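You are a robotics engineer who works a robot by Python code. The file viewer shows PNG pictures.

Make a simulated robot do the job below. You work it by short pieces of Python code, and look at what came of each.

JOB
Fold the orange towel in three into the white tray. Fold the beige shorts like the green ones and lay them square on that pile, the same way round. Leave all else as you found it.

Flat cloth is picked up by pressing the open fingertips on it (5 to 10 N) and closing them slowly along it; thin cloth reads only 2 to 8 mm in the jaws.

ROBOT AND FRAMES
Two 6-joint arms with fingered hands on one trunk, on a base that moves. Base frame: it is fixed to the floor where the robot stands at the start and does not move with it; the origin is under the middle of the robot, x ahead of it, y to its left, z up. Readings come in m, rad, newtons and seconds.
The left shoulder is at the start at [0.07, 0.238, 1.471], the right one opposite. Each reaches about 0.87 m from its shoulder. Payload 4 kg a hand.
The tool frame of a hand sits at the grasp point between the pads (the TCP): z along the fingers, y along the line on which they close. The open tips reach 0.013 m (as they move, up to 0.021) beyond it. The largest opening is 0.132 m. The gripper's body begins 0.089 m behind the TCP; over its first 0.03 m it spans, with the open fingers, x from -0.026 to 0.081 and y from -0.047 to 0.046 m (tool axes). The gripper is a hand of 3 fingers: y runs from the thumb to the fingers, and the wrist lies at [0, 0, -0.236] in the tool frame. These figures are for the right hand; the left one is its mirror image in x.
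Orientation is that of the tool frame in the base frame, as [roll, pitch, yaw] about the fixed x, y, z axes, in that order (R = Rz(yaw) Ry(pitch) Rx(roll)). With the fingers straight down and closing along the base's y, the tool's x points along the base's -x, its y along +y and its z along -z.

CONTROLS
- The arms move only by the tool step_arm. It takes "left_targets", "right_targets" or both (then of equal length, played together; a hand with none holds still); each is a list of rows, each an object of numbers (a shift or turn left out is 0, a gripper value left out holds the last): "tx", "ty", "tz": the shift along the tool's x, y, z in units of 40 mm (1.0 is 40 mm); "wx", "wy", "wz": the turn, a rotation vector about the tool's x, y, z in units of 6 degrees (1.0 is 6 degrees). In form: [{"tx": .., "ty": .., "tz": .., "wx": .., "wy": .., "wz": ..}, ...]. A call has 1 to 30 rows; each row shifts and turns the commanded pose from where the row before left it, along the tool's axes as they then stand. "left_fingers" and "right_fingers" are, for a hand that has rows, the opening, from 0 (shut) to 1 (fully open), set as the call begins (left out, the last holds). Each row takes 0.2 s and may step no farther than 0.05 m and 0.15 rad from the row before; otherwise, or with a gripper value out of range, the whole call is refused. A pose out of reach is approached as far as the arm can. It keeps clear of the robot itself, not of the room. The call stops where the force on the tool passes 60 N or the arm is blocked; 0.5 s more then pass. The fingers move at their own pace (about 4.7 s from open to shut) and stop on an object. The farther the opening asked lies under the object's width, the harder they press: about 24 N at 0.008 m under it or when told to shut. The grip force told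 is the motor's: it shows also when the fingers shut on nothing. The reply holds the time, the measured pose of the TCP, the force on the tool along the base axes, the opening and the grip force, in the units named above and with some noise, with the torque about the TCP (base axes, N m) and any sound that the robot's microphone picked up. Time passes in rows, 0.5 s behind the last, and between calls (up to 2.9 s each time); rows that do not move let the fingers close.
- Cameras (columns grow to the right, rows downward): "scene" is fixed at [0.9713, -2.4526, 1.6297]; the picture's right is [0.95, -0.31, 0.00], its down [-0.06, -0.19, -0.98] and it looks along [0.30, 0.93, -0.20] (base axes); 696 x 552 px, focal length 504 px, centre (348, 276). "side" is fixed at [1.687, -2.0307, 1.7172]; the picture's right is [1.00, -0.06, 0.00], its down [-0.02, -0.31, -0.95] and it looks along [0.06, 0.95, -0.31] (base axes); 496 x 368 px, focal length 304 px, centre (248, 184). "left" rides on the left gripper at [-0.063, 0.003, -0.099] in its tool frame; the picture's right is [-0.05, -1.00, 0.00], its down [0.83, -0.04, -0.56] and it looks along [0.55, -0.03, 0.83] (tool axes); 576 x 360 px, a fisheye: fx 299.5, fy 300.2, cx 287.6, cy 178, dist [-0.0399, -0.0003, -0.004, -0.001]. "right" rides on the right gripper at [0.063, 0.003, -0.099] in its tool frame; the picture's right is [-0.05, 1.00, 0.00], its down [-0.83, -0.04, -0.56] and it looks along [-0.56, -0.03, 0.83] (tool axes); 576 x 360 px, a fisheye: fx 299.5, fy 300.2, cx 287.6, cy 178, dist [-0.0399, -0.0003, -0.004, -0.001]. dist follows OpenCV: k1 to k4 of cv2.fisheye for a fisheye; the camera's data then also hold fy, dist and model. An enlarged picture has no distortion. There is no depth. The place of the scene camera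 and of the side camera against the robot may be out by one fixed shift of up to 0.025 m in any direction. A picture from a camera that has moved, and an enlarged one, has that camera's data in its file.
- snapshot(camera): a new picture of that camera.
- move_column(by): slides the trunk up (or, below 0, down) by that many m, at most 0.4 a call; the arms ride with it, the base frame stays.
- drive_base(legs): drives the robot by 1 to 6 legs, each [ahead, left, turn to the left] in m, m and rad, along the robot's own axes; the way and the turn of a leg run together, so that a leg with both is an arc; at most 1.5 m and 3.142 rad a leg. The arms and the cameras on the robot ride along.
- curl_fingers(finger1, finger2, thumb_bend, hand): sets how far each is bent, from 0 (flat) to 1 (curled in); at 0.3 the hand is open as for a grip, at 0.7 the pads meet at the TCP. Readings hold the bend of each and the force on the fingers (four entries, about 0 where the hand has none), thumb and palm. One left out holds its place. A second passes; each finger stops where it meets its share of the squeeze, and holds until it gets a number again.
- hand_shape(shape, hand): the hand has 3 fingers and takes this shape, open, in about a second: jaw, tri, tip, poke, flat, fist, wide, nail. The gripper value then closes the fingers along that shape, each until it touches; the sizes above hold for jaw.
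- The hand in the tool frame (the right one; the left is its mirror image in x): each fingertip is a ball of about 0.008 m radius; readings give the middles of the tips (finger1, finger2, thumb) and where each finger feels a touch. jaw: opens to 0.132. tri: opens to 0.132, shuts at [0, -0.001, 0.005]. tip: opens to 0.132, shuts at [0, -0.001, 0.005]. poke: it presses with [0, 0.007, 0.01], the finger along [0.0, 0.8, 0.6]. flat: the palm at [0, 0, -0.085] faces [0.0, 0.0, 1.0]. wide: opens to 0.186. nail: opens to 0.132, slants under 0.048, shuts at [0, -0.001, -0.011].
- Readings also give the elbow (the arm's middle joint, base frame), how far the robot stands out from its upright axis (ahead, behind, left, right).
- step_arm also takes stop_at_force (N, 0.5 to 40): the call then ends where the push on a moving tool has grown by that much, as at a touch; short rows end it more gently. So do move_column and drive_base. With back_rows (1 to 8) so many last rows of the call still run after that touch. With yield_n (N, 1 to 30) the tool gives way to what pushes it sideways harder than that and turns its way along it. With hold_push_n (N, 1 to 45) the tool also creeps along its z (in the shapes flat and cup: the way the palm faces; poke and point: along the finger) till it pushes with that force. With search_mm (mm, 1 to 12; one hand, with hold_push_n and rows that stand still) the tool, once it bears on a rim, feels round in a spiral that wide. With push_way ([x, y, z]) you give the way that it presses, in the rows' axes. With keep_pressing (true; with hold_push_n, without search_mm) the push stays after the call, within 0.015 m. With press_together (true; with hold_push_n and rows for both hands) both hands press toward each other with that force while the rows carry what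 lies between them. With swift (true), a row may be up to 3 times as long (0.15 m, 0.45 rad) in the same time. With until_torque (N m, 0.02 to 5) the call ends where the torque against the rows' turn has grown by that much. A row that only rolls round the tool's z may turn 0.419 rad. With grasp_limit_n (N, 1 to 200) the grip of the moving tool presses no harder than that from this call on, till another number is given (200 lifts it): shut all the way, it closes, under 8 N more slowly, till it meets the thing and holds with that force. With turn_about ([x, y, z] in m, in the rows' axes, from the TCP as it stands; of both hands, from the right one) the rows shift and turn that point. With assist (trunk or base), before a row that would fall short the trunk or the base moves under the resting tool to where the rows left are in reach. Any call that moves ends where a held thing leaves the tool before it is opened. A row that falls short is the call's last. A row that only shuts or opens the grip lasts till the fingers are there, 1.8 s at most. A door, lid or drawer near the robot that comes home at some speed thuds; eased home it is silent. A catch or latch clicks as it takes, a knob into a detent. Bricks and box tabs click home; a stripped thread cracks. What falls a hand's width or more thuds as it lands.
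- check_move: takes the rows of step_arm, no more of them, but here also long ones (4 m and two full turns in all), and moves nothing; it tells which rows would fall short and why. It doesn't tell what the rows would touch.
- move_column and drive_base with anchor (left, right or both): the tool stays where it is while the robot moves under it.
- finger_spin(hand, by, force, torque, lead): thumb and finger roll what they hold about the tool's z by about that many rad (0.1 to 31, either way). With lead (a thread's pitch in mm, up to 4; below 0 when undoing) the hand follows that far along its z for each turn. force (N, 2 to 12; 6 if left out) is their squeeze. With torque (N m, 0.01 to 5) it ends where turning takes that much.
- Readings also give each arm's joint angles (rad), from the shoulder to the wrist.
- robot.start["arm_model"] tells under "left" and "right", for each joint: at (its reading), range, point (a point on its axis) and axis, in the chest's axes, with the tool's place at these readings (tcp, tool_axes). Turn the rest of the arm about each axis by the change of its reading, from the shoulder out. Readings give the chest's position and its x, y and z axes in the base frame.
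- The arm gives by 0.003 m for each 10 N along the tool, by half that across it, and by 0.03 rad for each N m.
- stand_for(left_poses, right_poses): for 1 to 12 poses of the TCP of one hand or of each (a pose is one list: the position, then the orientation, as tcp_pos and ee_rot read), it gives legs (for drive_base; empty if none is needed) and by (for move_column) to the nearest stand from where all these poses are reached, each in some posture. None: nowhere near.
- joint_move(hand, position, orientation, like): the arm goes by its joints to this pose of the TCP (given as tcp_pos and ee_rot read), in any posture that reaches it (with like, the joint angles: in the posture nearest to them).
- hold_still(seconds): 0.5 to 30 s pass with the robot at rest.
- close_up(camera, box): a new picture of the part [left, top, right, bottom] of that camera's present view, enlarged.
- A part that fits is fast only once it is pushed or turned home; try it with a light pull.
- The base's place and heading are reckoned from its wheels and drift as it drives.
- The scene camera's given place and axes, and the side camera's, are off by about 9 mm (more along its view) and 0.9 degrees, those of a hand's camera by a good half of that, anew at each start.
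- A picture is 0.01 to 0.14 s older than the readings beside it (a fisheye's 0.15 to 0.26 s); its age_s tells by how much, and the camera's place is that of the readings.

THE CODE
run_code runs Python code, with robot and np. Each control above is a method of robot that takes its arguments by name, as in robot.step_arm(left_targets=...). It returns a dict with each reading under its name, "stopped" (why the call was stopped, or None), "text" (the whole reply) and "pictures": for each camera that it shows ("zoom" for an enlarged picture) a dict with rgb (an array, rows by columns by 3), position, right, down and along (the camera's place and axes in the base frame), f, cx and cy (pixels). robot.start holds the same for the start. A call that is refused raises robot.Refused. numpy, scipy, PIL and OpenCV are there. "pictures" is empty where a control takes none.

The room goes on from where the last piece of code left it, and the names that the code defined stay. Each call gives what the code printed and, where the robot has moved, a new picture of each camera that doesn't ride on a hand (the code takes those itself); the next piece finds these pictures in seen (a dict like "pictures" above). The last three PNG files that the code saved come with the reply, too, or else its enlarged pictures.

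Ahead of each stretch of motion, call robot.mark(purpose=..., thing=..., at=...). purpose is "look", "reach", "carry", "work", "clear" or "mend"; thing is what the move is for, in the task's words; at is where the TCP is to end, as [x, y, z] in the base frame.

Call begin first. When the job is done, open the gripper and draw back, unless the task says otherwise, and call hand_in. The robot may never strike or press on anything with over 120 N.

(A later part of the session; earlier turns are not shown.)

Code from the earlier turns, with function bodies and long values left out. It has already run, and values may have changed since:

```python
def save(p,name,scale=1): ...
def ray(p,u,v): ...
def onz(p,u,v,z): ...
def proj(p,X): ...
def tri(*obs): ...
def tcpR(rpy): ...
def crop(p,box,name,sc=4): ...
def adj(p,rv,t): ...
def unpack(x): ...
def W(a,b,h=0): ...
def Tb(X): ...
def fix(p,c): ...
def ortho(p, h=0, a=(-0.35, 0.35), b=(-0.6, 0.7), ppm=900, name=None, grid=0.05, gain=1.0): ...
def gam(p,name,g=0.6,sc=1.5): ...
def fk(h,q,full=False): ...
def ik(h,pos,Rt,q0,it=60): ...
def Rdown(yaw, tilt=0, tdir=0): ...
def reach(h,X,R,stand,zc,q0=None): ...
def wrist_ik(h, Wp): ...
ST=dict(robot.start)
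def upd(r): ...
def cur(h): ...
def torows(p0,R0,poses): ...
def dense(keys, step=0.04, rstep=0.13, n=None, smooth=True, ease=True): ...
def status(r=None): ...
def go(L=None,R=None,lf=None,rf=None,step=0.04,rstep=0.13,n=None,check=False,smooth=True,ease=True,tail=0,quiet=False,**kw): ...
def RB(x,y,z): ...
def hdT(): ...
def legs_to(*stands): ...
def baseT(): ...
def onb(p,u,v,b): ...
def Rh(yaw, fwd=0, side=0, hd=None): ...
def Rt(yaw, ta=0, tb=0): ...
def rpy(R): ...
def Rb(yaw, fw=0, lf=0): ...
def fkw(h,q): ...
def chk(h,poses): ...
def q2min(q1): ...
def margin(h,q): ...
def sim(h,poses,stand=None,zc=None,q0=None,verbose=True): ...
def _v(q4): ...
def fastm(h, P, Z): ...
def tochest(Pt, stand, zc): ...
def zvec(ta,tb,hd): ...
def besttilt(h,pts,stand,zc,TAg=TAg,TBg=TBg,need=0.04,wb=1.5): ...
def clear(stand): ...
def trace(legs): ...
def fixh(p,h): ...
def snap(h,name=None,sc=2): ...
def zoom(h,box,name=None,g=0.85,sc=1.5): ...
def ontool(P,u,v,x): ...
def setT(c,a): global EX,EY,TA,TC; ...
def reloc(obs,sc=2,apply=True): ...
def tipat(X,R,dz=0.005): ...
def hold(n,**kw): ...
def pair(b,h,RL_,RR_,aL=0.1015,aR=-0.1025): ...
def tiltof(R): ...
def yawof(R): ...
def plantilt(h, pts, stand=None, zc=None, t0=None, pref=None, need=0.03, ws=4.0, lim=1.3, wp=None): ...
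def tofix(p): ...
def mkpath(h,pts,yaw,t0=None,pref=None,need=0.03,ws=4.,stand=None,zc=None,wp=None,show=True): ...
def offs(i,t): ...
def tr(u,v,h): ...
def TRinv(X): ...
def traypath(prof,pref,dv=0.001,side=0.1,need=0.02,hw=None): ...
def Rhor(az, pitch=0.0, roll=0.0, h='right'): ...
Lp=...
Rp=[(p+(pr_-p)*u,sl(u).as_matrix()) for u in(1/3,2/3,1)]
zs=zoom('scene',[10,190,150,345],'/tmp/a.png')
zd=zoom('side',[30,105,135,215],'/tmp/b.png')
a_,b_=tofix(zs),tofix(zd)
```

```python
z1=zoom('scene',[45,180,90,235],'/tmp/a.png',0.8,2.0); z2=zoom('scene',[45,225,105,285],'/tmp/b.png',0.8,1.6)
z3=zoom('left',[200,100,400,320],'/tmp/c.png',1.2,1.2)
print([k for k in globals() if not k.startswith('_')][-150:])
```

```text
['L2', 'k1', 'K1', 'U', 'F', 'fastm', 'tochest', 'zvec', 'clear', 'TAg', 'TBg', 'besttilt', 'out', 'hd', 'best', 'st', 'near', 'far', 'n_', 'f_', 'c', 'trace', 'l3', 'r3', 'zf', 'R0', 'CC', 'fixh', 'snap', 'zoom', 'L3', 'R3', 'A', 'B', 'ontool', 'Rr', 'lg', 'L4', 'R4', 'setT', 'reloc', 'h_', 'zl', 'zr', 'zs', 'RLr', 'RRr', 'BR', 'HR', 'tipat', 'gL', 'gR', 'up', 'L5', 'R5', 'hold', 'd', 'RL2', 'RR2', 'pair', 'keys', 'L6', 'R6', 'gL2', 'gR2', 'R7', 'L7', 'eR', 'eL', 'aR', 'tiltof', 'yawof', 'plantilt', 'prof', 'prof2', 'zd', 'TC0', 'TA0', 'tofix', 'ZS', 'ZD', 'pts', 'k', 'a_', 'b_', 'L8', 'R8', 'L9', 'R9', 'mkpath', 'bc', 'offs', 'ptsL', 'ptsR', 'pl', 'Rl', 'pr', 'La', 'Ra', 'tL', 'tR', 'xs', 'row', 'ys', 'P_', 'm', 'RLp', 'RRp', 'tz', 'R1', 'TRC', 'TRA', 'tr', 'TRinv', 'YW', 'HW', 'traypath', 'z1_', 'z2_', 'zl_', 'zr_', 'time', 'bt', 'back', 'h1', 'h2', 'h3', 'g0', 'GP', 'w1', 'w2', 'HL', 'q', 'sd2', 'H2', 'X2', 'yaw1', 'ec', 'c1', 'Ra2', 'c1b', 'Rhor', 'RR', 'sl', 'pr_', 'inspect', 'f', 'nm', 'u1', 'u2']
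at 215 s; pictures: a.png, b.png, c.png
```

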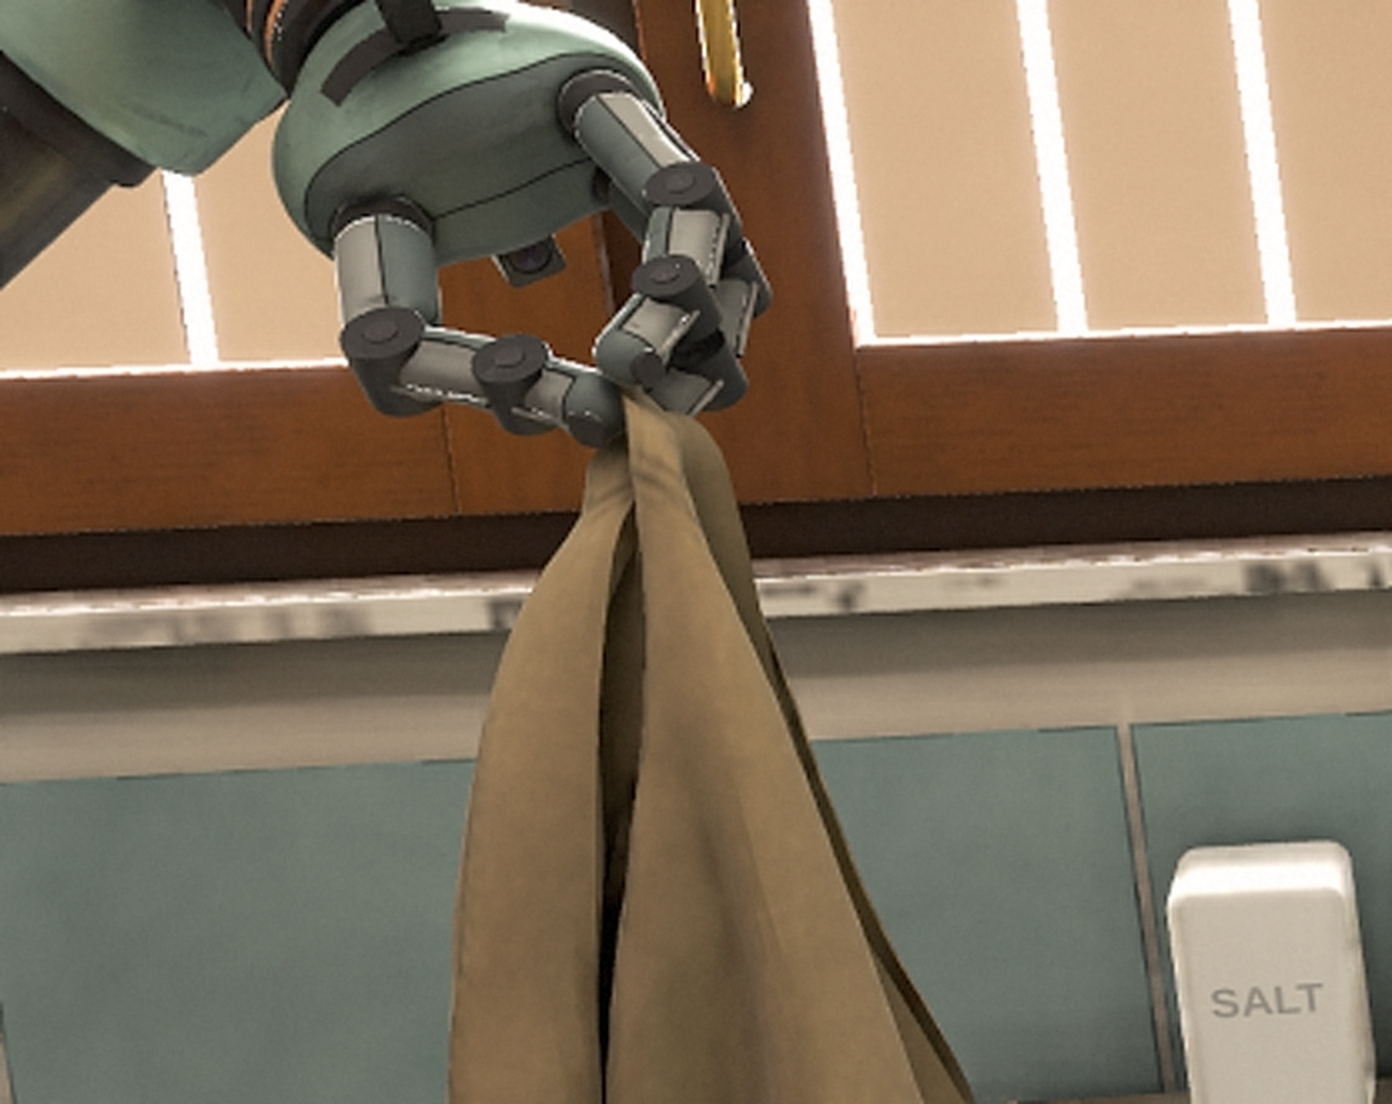

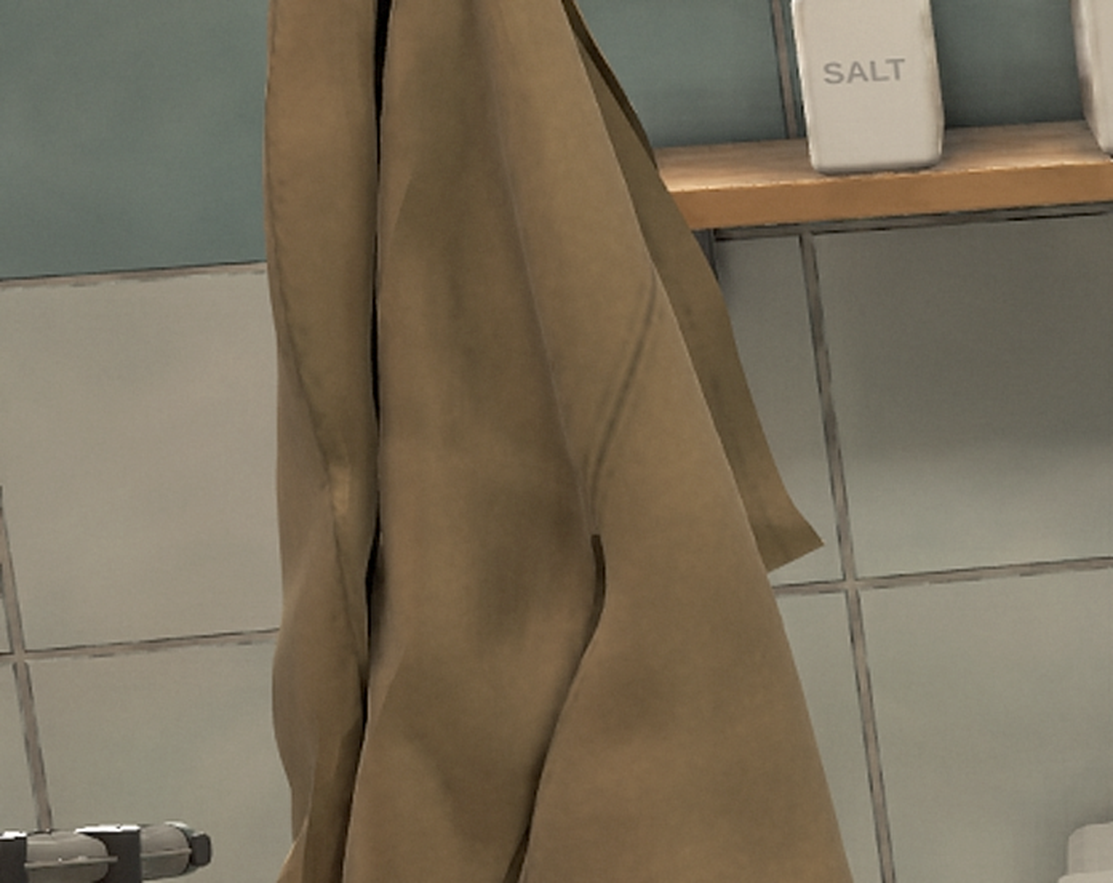

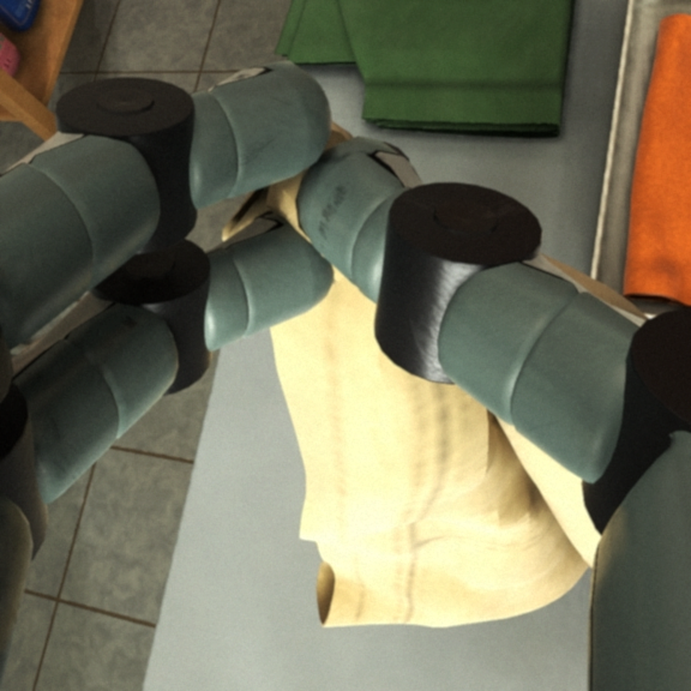

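```python
for tgt,tl in [((-0.02,0.30,0.645),(0.4,-0.95)),((-0.02,0.30,0.645),(0.45,-1.05))]:
    K=[(W(-0.02,0.22+(tgt[1]-0.22)*s,0.635+0.01*s),Rt(-1.6-2.0*s,0.4+(tl[0]-0.4)*s,-0.95+(tl[1]+0.95)*s)) for s in (0.25,0.5,0.75,1)]
    o=sim('left',K); q=o[-1][0]
    for b in (0,0.1,0.17,0.24):
        o=sim('left',K[-1:],stand=(-0.56,b,0),q0=q); q=o[-1][0]
    sim('left',[(K[-1][0],Rt(-4.1,*tl))],stand=(-0.56,0.24,0),q0=q)
    print()
for az in (0.8,1.05,1.3,1.57):
    sim('right',[(W(-0.02-0.09*np.cos(az),0.30-0.09*np.sin(az),0.32),Rhor(az,0.15))],stand=(-0.56,0.24,0))
```

```text
l [-0.02  0.24  0.64] e 0.000 q [ 0.7   0.97  0.    1.6   1.89 -1.63 -0.11] m 0.37 j5 elbow [-0.35  0.41  0.57]
l [-0.02  0.26  0.64] e 0.000 q [ 0.71  1.    0.    1.54  1.9  -1.66 -0.66] m 0.34 j5 elbow [-0.35  0.41  0.57]
l [-0.02  0.28  0.64] e 0.000 q [ 0.74  1.01  0.    1.47  1.91 -1.7  -1.2 ] m 0.31 j5 elbow [-0.35  0.42  0.58]
l [-0.02  0.3   0.64] e 0.000 q [ 0.77  1.02  0.    1.4   1.91 -1.75 -1.74] m 0.26 j5 elbow [-0.35  0.42  0.58]
l [-0.02  0.3   0.64] e 0.000 q [ 0.73  0.9   0.    1.67  1.83 -1.64 -1.53] m 0.37 j5 elbow [-0.33  0.49  0.56]
l [-0.02  0.3   0.64] e 0.000 q [ 0.76  0.62  0.    1.86  1.58 -1.69 -1.3 ] m 0.32 j5 elbow [-0.29  0.52  0.52]
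l [-0.02  0.3   0.64] e 0.000 q [ 0.79  0.35  0.    1.94  1.34 -1.8  -1.21] m 0.21 j5 elbow [-0.26  0.52  0.49]
l [-0.02  0.3   0.64] e 0.000 q [ 0.8   0.05  0.    1.98  1.06 -1.92 -1.21] m 0.08 j5 elbow [-0.24  0.49  0.48]
l [-0.02  0.3   0.64] e 0.000 q [ 0.8   0.05  0.    1.98  1.06 -1.92 -1.71] m 0.08 j5 elbow [-0.24  0.49  0.48]

l [-0.02  0.24  0.64] e 0.000 q [ 0.67  0.99  0.    1.6   1.92 -1.6  -0.13] m 0.41 j5 elbow [-0.35  0.41  0.57]
l [-0.02  0.26  0.64] e 0.000 q [ 0.66  1.03  0.    1.54  1.98 -1.59 -0.7 ] m 0.42 j5 elbow [-0.36  0.42  0.57]
l [-0.02  0.28  0.64] e 0.000 q [ 0.66  1.06  0.    1.47  2.02 -1.6  -1.25] m 0.41 j5 elbow [-0.37  0.43  0.58]
l [-0.02  0.3   0.64] e 0.000 q [ 0.67  1.07  0.    1.4   2.06 -1.62 -1.81] m 0.39 j5 elbow [-0.37  0.43  0.58]
l [-0.02  0.3   0.64] e 0.000 q [ 0.62  0.97  0.    1.68  1.96 -1.48 -1.6 ] m 0.52 j5 elbow [-0.36  0.5   0.56]
l [-0.02  0.3   0.64] e 0.000 q [ 0.67  0.7   0.    1.89  1.68 -1.51 -1.36] m 0.48 j3 elbow [-0.31  0.54  0.51]
l [-0.02  0.3   0.64] e 0.000 q [ 0.7   0.42  0.    1.97  1.42 -1.63 -1.24] m 0.38 j5 elbow [-0.28  0.54  0.48]
l [-0.02  0.3   0.64] e 0.000 q [ 0.72  0.1   0.    2.01  1.14 -1.78 -1.22] m 0.23 j5 elbow [-0.26  0.51  0.47]
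l [-0.02  0.3   0.64] e 0.000 q [ 0.72  0.1   0.    2.01  1.14 -1.78 -1.72] m 0.23 j5 elbow [-0.26  0.51  0.47]

r [-0.08  0.24  0.32] e 0.000 q [-0.33 -0.28  0.    1.92  1.11 -0.9   0.13] m -0.13 j1 elbow [-0.56  0.09  0.38]
r [-0.06  0.22  0.32] e 0.000 q [-0.12 -0.06  0.    1.76  1.3  -1.08  0.17] m 0.09 j1 elbow [-0.5   0.02  0.36]
r [-0.04  0.21  0.32] e 0.000 q [ 0.11  0.03  0.    1.51  1.43 -1.31  0.1 ] m 0.18 j1 elbow [-0.42 -0.01  0.37]
r [-0.02  0.21  0.32] e 0.000 q [ 0.41  0.05  0.    1.1   1.46 -1.58 -0.06] m 0.21 j1 elbow [-0.33 -0.02  0.4 ]
at 215 s; pictures: none, as the robot has not moved
```

```python
tl=(0.45,-1.05)
K=[(W(-0.02,0.22+0.08*s,0.635+0.015*min(1,2*s)),Rt(-1.6-2.0*s,0.4+(tl[0]-0.4)*s,-0.95+(tl[1]+0.95)*s)) for s in (0.25,0.5,0.75,1)]
r=go(K,check=True,rstep=0.09)
if 'fall short' not in r['text']:
    robot.mark(purpose='work',thing='beige shorts',at=[float(x) for x in K[-1][0]])
    r=go(K,step=0.02,rstep=0.09)
zs=zoom('scene',[10,180,150,345],'/tmp/a.png'); zd=zoom('side',[30,100,135,215],'/tmp/b.png')
pr=snap('right','/tmp/c.png')
```

```text
24 rows: every row is in reach
left fingertips at the last pose, as now bent (base frame): [[0.364, 0.561, 1.441], [0.383, 0.566, 1.456], [0.379, 0.571, 1.442]]
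left err [-0.1  0.1 -0.3] rot 0.006
l T [-0.0201  0.3002  0.6497] F [-0.2 -0.4 -2.1] w 0.0006 g 24.6 q [ 0.64  1.1   0.    1.44  2.09 -1.58 -1.8 ]
r T [-0.1499 -0.3001  0.3101] F [0.  0.5 0.6] w 0.1311 g 0.0 q [-0.43  0.69  0.    1.79  2.22 -0.9  -0.2 ]
base [-0.1065, 0.1017, 0.14] chest z 1.4857 stopped None t 220.0
at 221 s; pictures: scene, side, a.png, b.png, c.png
```

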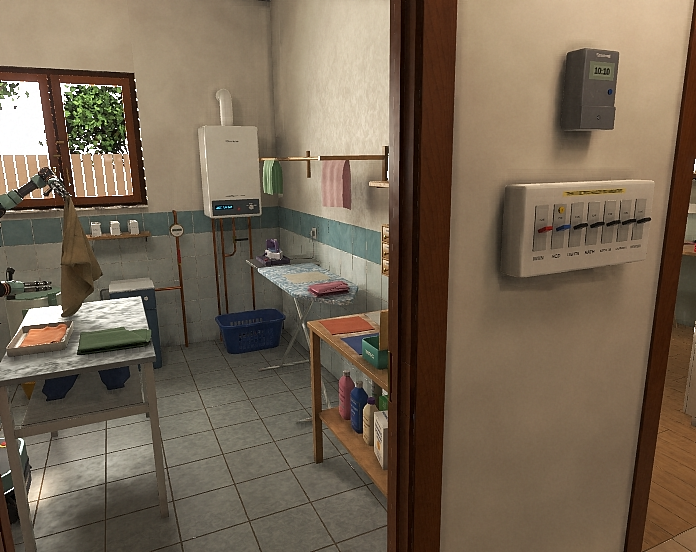

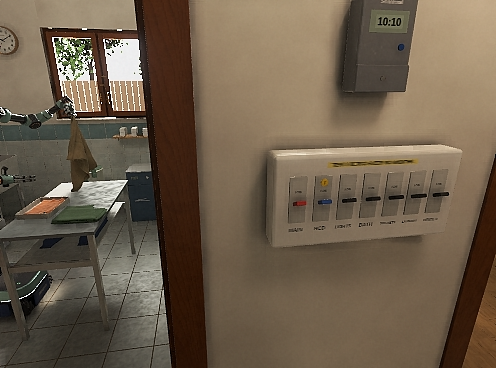

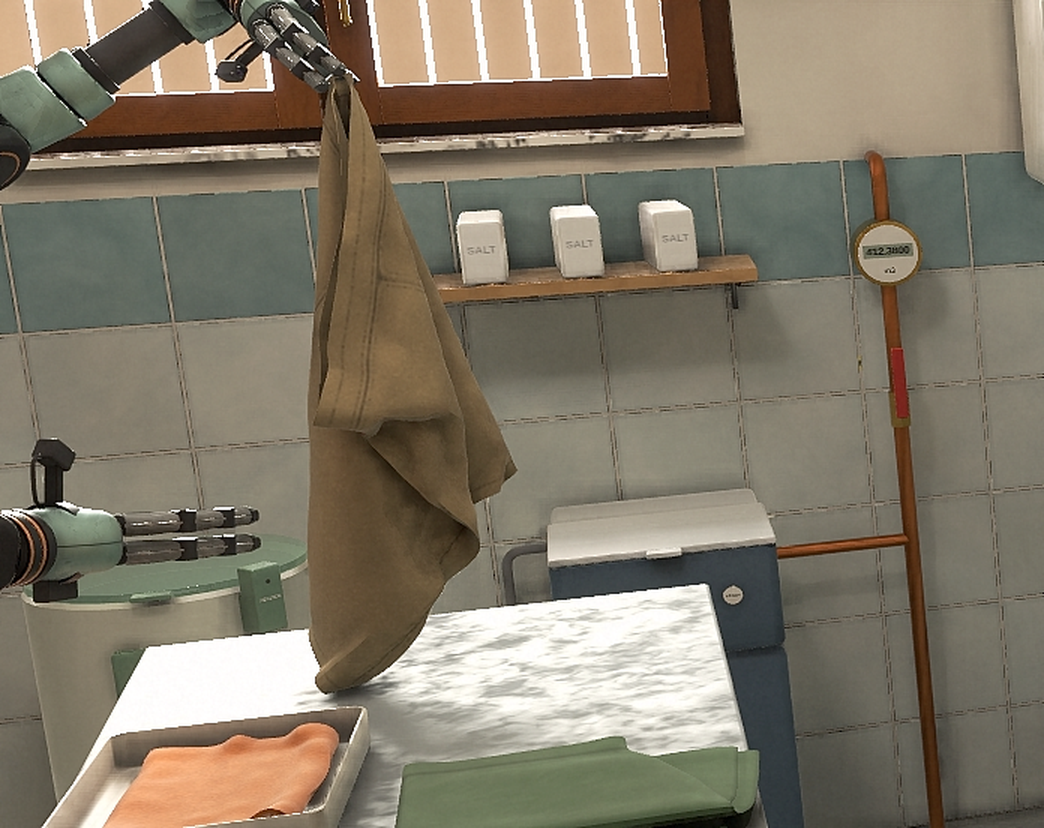

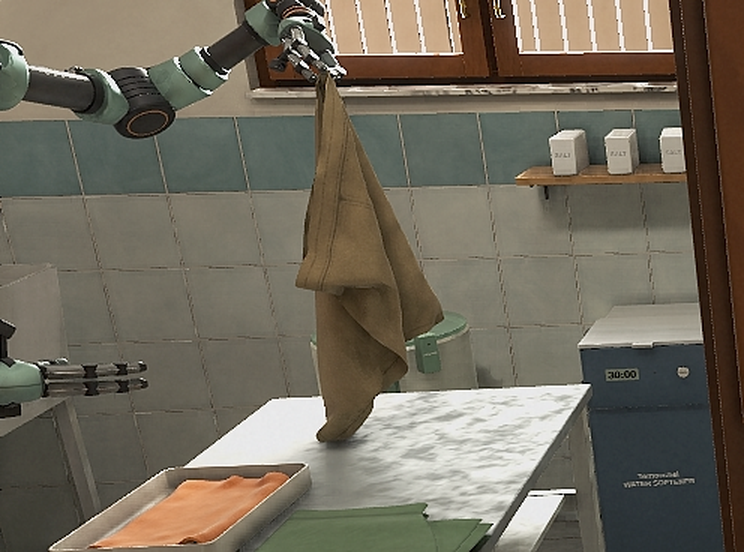

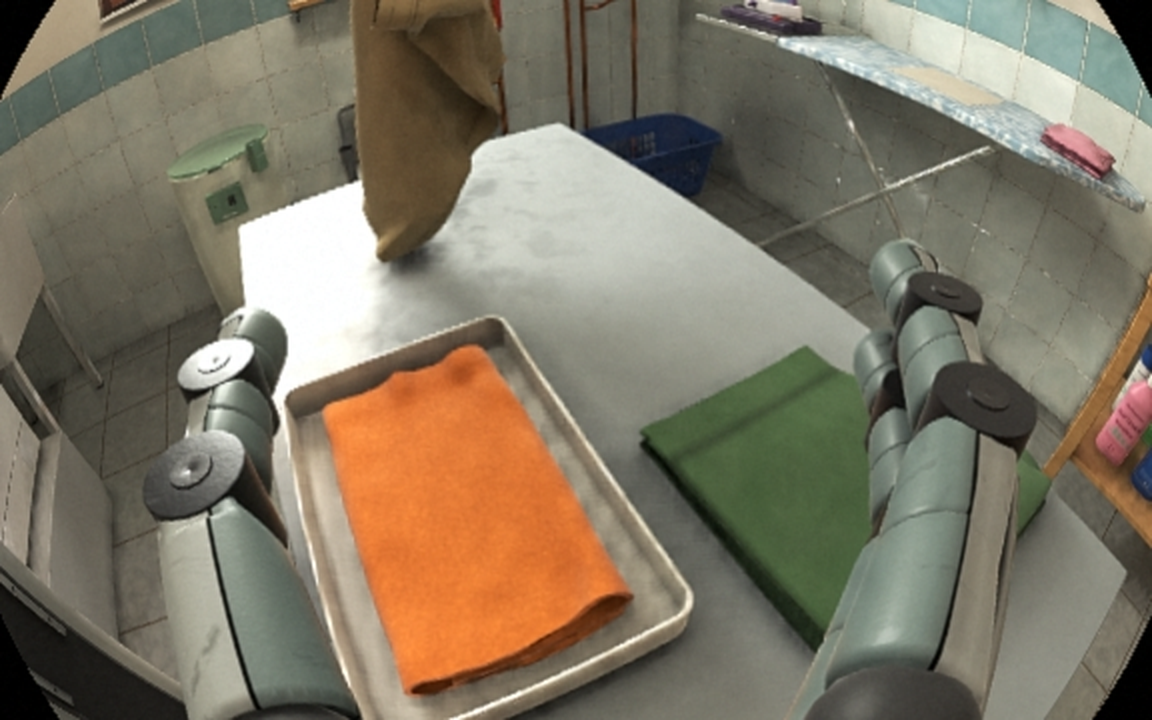

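```python
zs=zoom('scene',[50,225,100,290],'/tmp/a.png',0.8,1.8); zd=zoom('side',[62,128,100,172],'/tmp/b.png',0.8,2.4)
zr=zoom('right',[150,0,290,90],'/tmp/c.png',0.8,1.5)
```

```text
at 223 s; pictures: a.png, b.png, c.png
```

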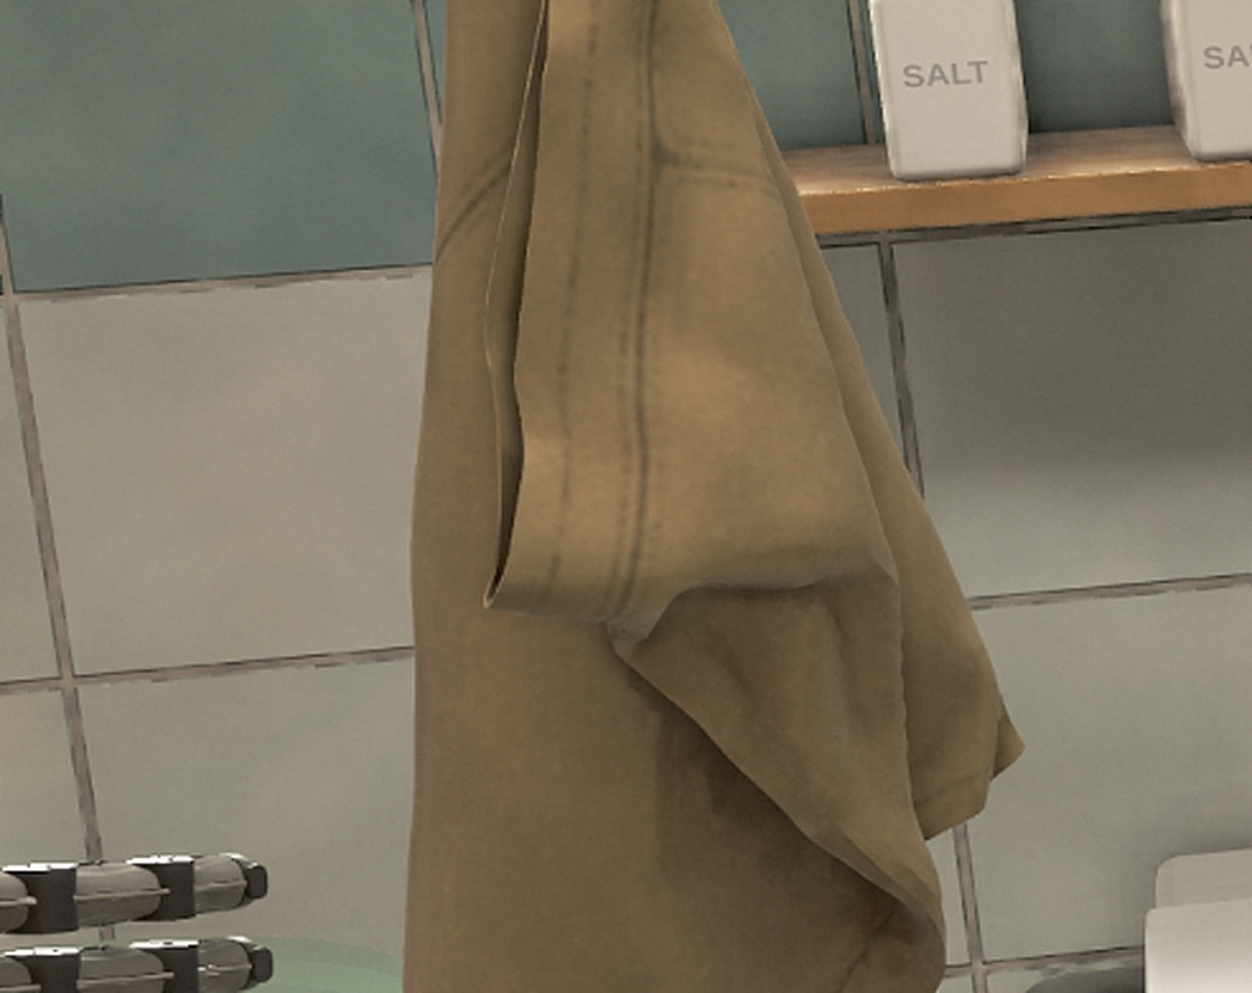

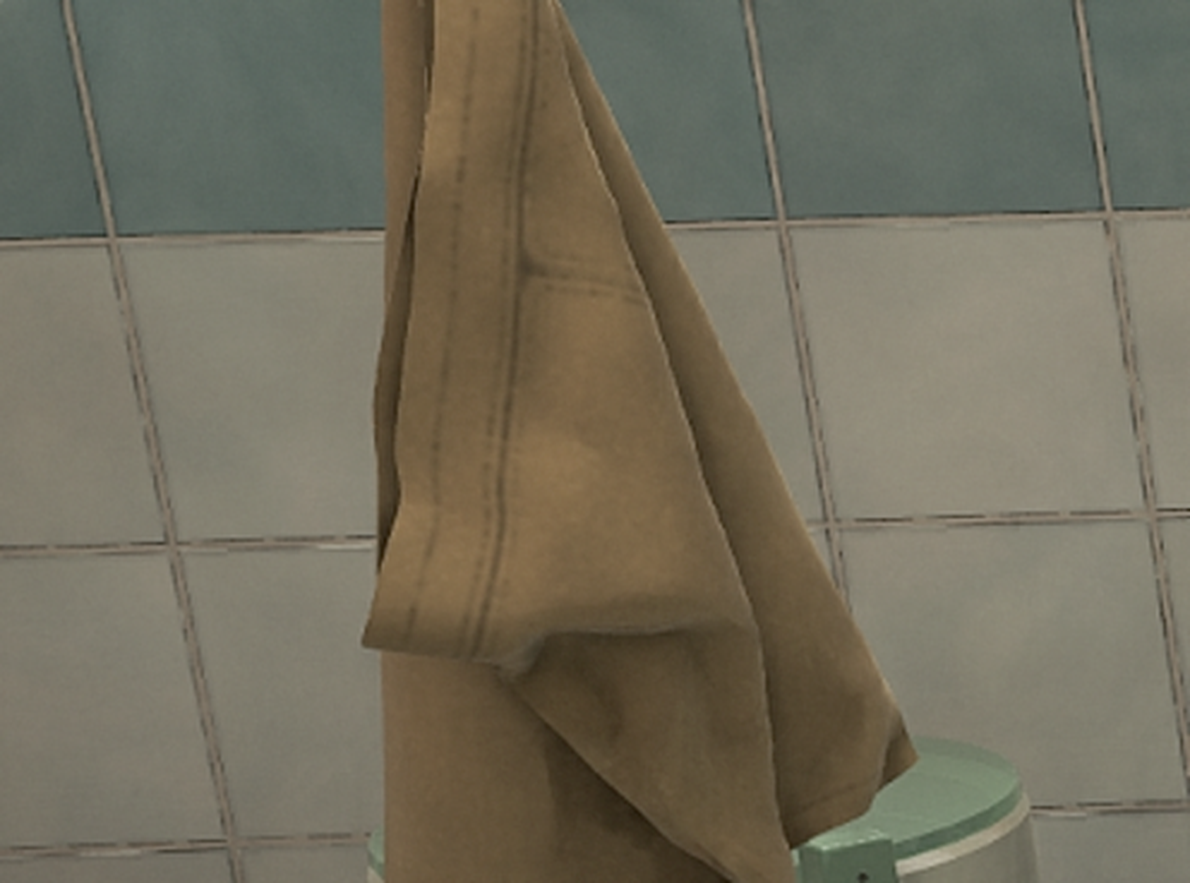

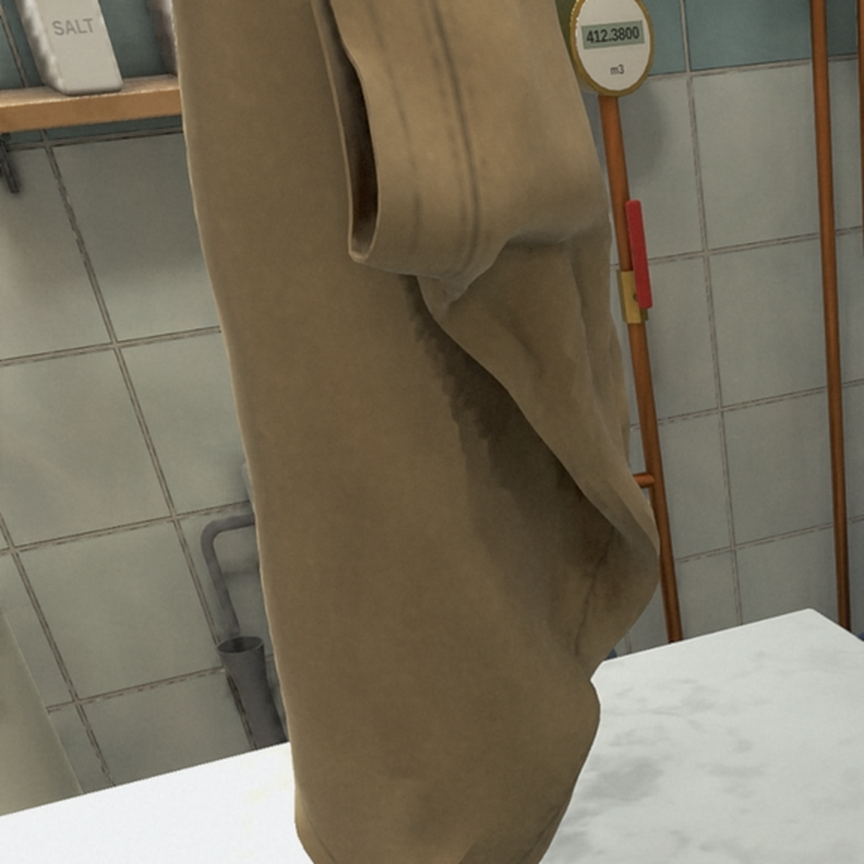

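```python
a_,b_=tofix(zs),tofix(zd)
PT={}
for nm,u1,u2,u3 in [('C2',(487,603),(363,644),(352,258)),('band seam low',(618,612),(473,657),(460,274)),('midstitch low',(545,607),(408,648),(400,268)),('centre seam',(660,157),(527,268),None),('edge kink',(518,385),(398,482),None),('kink2',(690,590),(548,635),(510,243)),('kink3',(893,575),(753,620),(608,215)),('lowkink',(615,650),(510,682),(443,322))]:
    o=[(a_,u1[0]/1.8,u1[1]/1.8),(b_,u2[0]/2.4,u2[1]/2.4)]
    X,res=tri(*o); s=f'{nm} {Tb(X).round(3)} {res}'
    if u3: X3,res=tri(*o,(zr,u3[0]/1.5,u3[1]/1.5)); s+=f'  | 3cam {Tb(X3).round(3)} {res}'
    PT[nm]=X; print(s)
```

```text
C2 [-0.054  0.191  0.301] [0.0014, 0.0014]  | 3cam [-0.053  0.186  0.303] [0.001, 0.003, 0.0033]
band seam low [-0.016  0.195  0.293] [0.0016, 0.0016]  | 3cam [-0.015  0.194  0.294] [0.0008, 0.0026, 0.002]
midstitch low [-0.037  0.189  0.298] [0.001, 0.001]  | 3cam [-0.037  0.189  0.3  ] [0.0002, 0.002, 0.002]
centre seam [0.011 0.249 0.441] [0.0011, 0.0011]
edge kink [-0.037  0.207  0.368] [0.0056, 0.0056]
kink2 [0.005 0.22  0.295] [0.0011, 0.0011]  | 3cam [0.008 0.207 0.299] [0.0025, 0.0026, 0.0026]
kink3 [0.066 0.277 0.285] [0.0007, 0.0007]  | 3cam [0.069 0.26  0.291] [0.004, 0.0039, 0.006]
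lowkink [-0.022  0.244  0.271] [0.002, 0.002]  | 3cam [-0.017  0.226  0.275] [0.0037, 0.0032, 0.0022]
at 223 s; pictures: none, as the robot has not moved
```

```python
st=(-0.565,0.26,0)
q=None
for b in (0,0.1,0.2,0.26):
    o=sim('left',[cur('left')],stand=(st[0],b,0),q0=q); q=o[-1][0]
G=np.array([-0.029,0.196,0.320])
for az in (0.4,0.5,0.6):
    sim('right',[(W(*(G-0.08*np.array([np.cos(az),np.sin(az),0]))),Rhor(az,0.15)),(W(*G),Rhor(az,0.15))],stand=st)
print(clear(st), legs_to(st))
```

```text
l [-0.02  0.3   0.65] e 0.000 q [ 0.66  0.95  0.    1.66  1.93 -1.5  -1.59] m 0.50 j5 elbow [-0.36  0.5   0.55]
l [-0.02  0.3   0.65] e 0.000 q [ 0.69  0.68  0.    1.87  1.66 -1.53 -1.35] m 0.48 j5 elbow [-0.31  0.54  0.51]
l [-0.02  0.3   0.65] e 0.000 q [ 0.73  0.28  0.    1.98  1.3  -1.7  -1.22] m 0.31 j5 elbow [-0.27  0.52  0.48]
l [-0.02  0.3   0.65] e 0.000 q [ 0.74  0.01  0.    2.    1.04 -1.81 -1.24] m 0.20 j5 elbow [-0.26  0.5   0.47]
r [-0.1   0.16  0.32] e 0.000 q [-0.55 -0.27  0.    2.07  1.14 -0.53  0.14] m -0.12 j1 elbow [-0.63  0.11  0.4 ]
r [-0.03  0.2   0.32] e 0.000 q [-0.31 -0.34  0.    1.89  0.96 -0.52  0.25] m -0.19 j1 elbow [-0.56  0.13  0.39]
r [-0.1   0.16  0.32] e 0.000 q [-0.49 -0.12  0.    2.06  1.2  -0.57  0.22] m 0.03 j1 elbow [-0.62  0.06  0.39]
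r [-0.03  0.2   0.32] e 0.000 q [-0.27 -0.25  0.    1.88  1.02 -0.6   0.27] m -0.10 j1 elbow [-0.55  0.1   0.38]
r [-0.1   0.15  0.32] e 0.000 q [-0.44  0.01  0.    2.03  1.29 -0.62  0.25] m 0.16 j1 elbow [-0.6   0.02  0.38]
r [-0.03  0.2   0.32] e 0.000 q [-0.23 -0.17  0.    1.86  1.1  -0.68  0.28] m -0.02 j1 elbow [-0.54  0.07  0.37]
0.0440757358487924 [[-0.004816523463797524, 0.3483823869531667, 0.00788209558677716]]
at 223 s; pictures: none, as the robot has not moved
```

```python
st=(-0.565,0.29,0)
sim('left',[cur('left')],stand=st,q0=q)
for az in (0.55,0.65):
    sim('right',[(W(*(G-0.08*np.array([np.cos(az),np.sin(az),0]))),Rhor(az,0.15)),(W(*G),Rhor(az,0.15))],stand=st)
print(clear(st))
robot.mark(purpose='reach',thing='beige shorts',at=[float(x) for x in W(-0.153,0.08,0.31)])
r=upd(robot.drive_base(legs=legs_to(st),anchor='left')); print(r['text'][:300]); status(); print(baseT())
pr=snap('right','/tmp/c.png')
zs=zoom('scene',[50,225,100,290],'/tmp/a.png',0.8,1.8); zd=zoom('side',[62,128,100,172],'/tmp/b.png',0.8,2.4)
```

```text
l [-0.02  0.3   0.65] e 0.000 q [ 0.74 -0.13  0.    2.    0.91 -1.85 -1.28] m 0.15 j5 elbow [-0.26  0.48  0.47]
r [-0.1   0.15  0.32] e 0.000 q [-0.47  0.09  0.    2.04  1.35 -0.53  0.27] m 0.24 j1 elbow [-0.61  0.02  0.38]
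r [-0.03  0.2   0.32] e 0.000 q [-0.25 -0.09  0.    1.88  1.13 -0.61  0.33] m 0.06 j1 elbow [-0.54  0.08  0.37]
r [-0.09  0.15  0.32] e 0.000 q [-0.42  0.21  0.    2.    1.48 -0.58  0.24] m 0.36 j1 elbow [-0.59 -0.02  0.38]
r [-0.03  0.2   0.32] e 0.000 q [-0.21 -0.01  0.    1.85  1.23 -0.69  0.3 ] m 0.14 j1 elbow [-0.53  0.06  0.36]
0.03092854997854799
clock: 230.8
left_tcp_pos: [0.3727, 0.57, 1.4498]
left_ee_rot: [2.185, -0.761, 0.108]
left_ft_force: [-0.5, -0.2, -1.8]
left_ft_torque: [0.11, 0.06, 0.09]
left_width: 0.0006
left_grip_force: 24.1
left_shape: jaw
left_bend: [0.73, 0.74, 0.67]
left_finger forces: [0.0, 0.0, 0.0, 0.0, 0.0, 0.0]
left_fi
l T [-0.0186  0.3042  0.6498] F [-0.5 -0.2 -1.8] w 0.0006 g 24.1 q [ 0.74 -0.16  0.    2.01  0.88 -1.87 -1.28]
r T [-0.1498  0.0858  0.3099] F [0.2 0.6 0.5] w 0.1311 g 0.1 q [-0.43  0.69  0.    1.8   2.22 -0.89 -0.2 ]
base [-0.1616, 0.4809, 0.153] chest z 1.4857 stopped None t 230.8
[-0.5602  0.2948  0.0051]
at 231 s; pictures: scene, side, c.png, a.png, b.png
```

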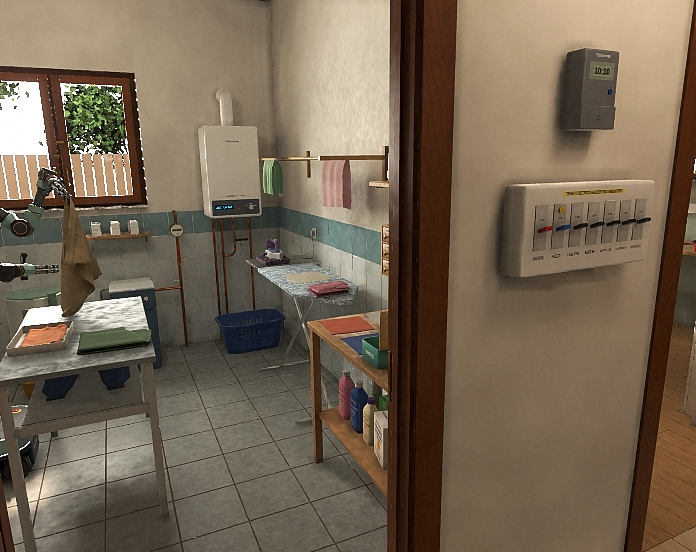

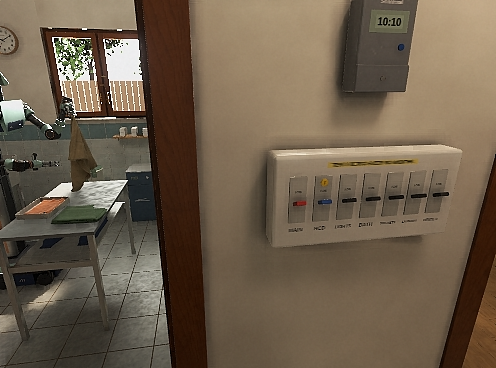

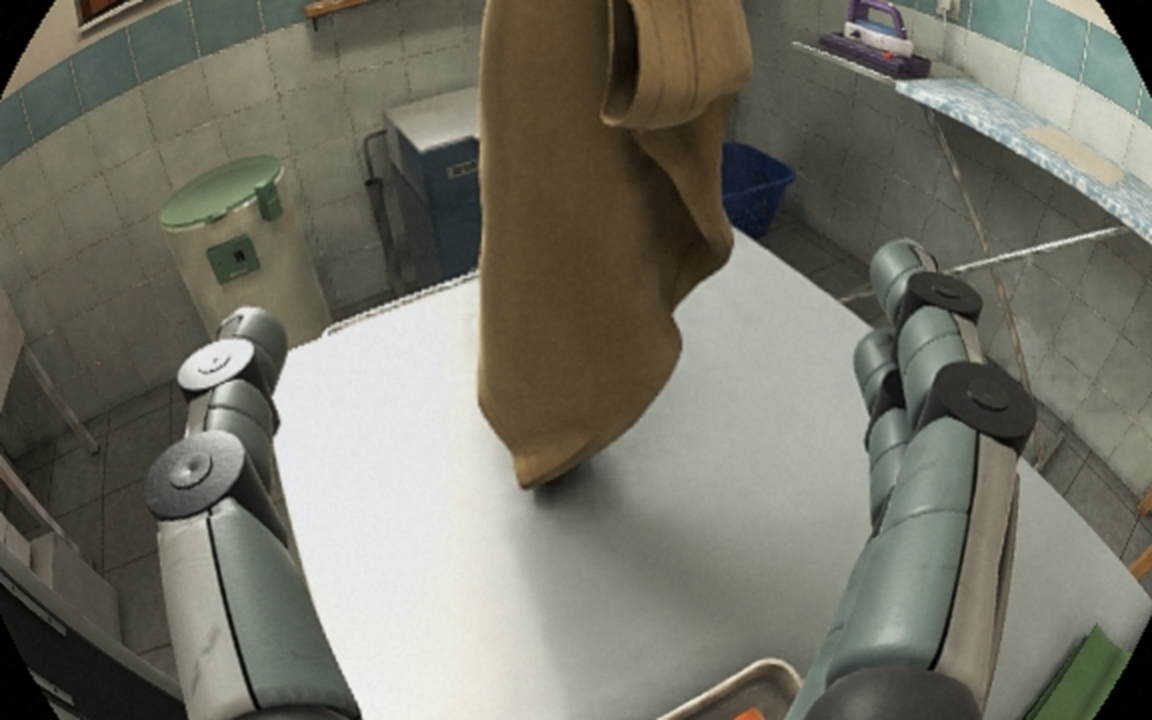

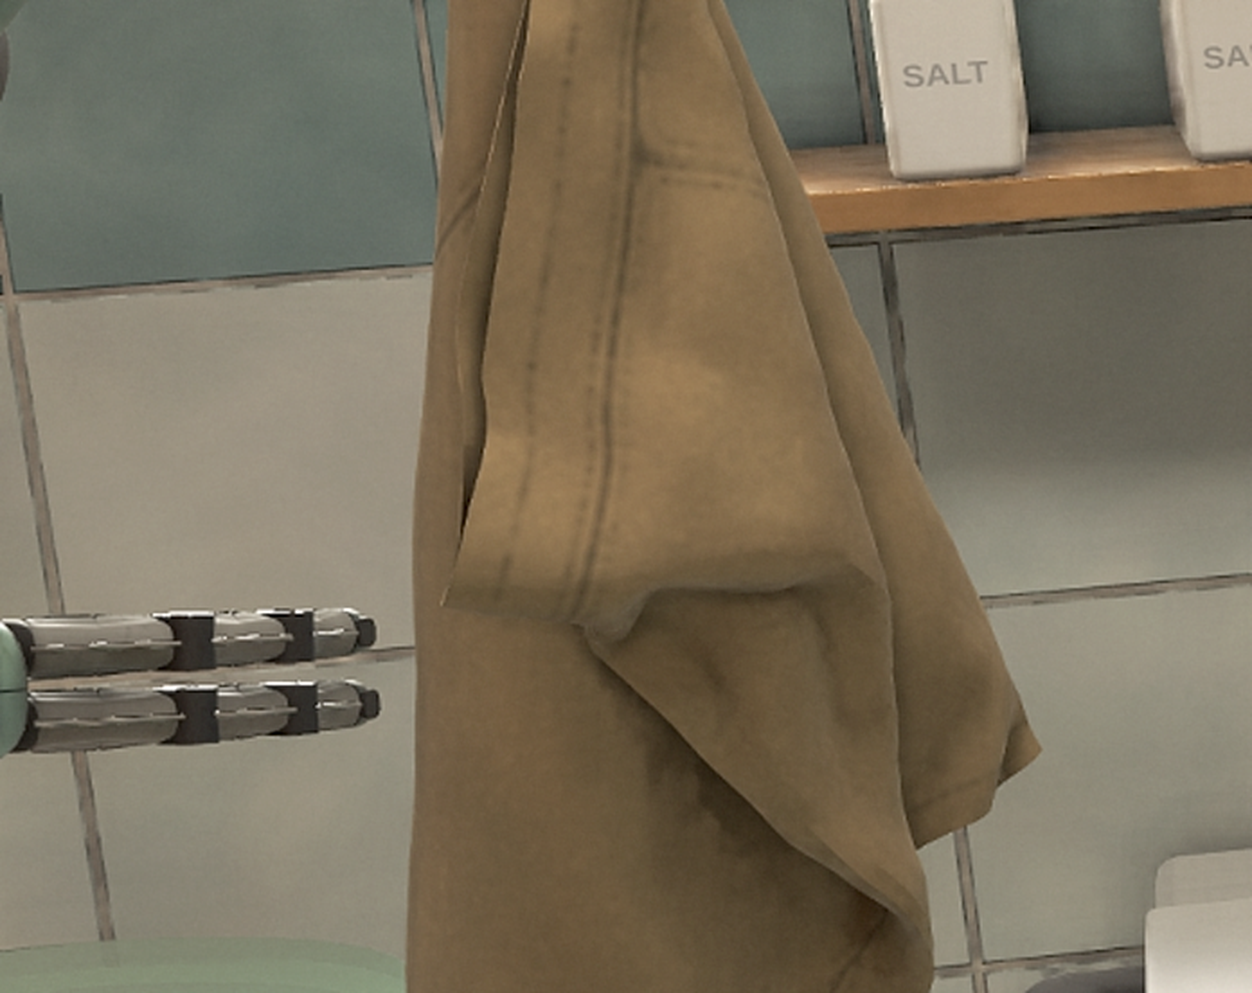

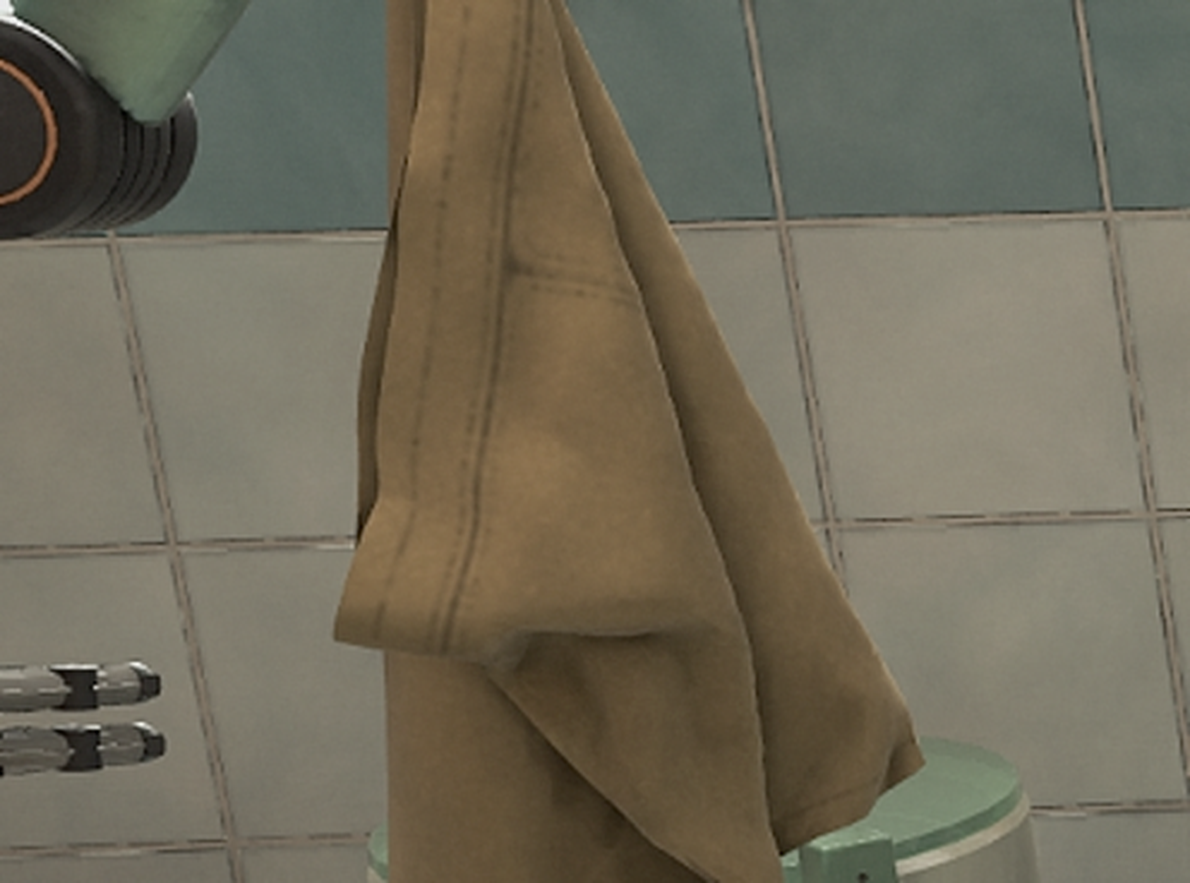

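```python
a_,b_=tofix(zs),tofix(zd)
print(np.round([Tb(np.array(t)) for t in ST['right_fingertips']],4))
for nm,u1,u2,u3 in [('C2',(443,604),(333,638),(606,120)),('band seam low',(572,615),(438,652),(690,118)),('midstitch low',(500,610),(376,645),(648,126)),('f up',(355,628),(143,681),None),('f low',(360,699),(147,742),None)]:
    o=[(a_,u1[0]/1.8,u1[1]/1.8),(b_,u2[0]/2.4,u2[1]/2.4)]
    X,res=tri(*o); s=f'{nm} {Tb(X).round(3)} {res}'
    if u3: X3,res=tri(*o,(pr,u3[0]/2,u3[1]/2)); s+=f'  | 3cam {Tb(X3).round(3)} {res}'
    PT[nm]=X; print(s)
zr=zoom('right',[270,0,400,100],'/tmp/c.png',0.7,1.6)
zs2=zoom('scene',[50,225,100,290],'/tmp/a.png',0.8,1.8)
zl=zoom('left',[120,60,460,360],'/tmp/b.png',1.0,1.6)
```

```text
[[-0.4486 -0.133  -0.7949]
 [-0.4725 -0.1293 -0.7947]
 [-0.4827 -0.2784 -0.7961]]
C2 [-0.068  0.199  0.301] [0.0006, 0.0006]  | 3cam [-0.068  0.2    0.303] [0.0012, 0.0024, 0.0035]
band seam low [-0.03   0.2    0.293] [0.0006, 0.0006]  | 3cam [-0.028  0.194  0.297] [0.0024, 0.0026, 0.0045]
midstitch low [-0.051  0.195  0.298] [0.0004, 0.0004]  | 3cam [-0.05   0.195  0.299] [0.0009, 0.0015, 0.0022]
f up [-0.08   0.054  0.32 ] [0.0009, 0.0009]
f low [-0.081  0.049  0.298] [0.0011, 0.0011]
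at 231 s; pictures: c.png, a.png, b.png
```

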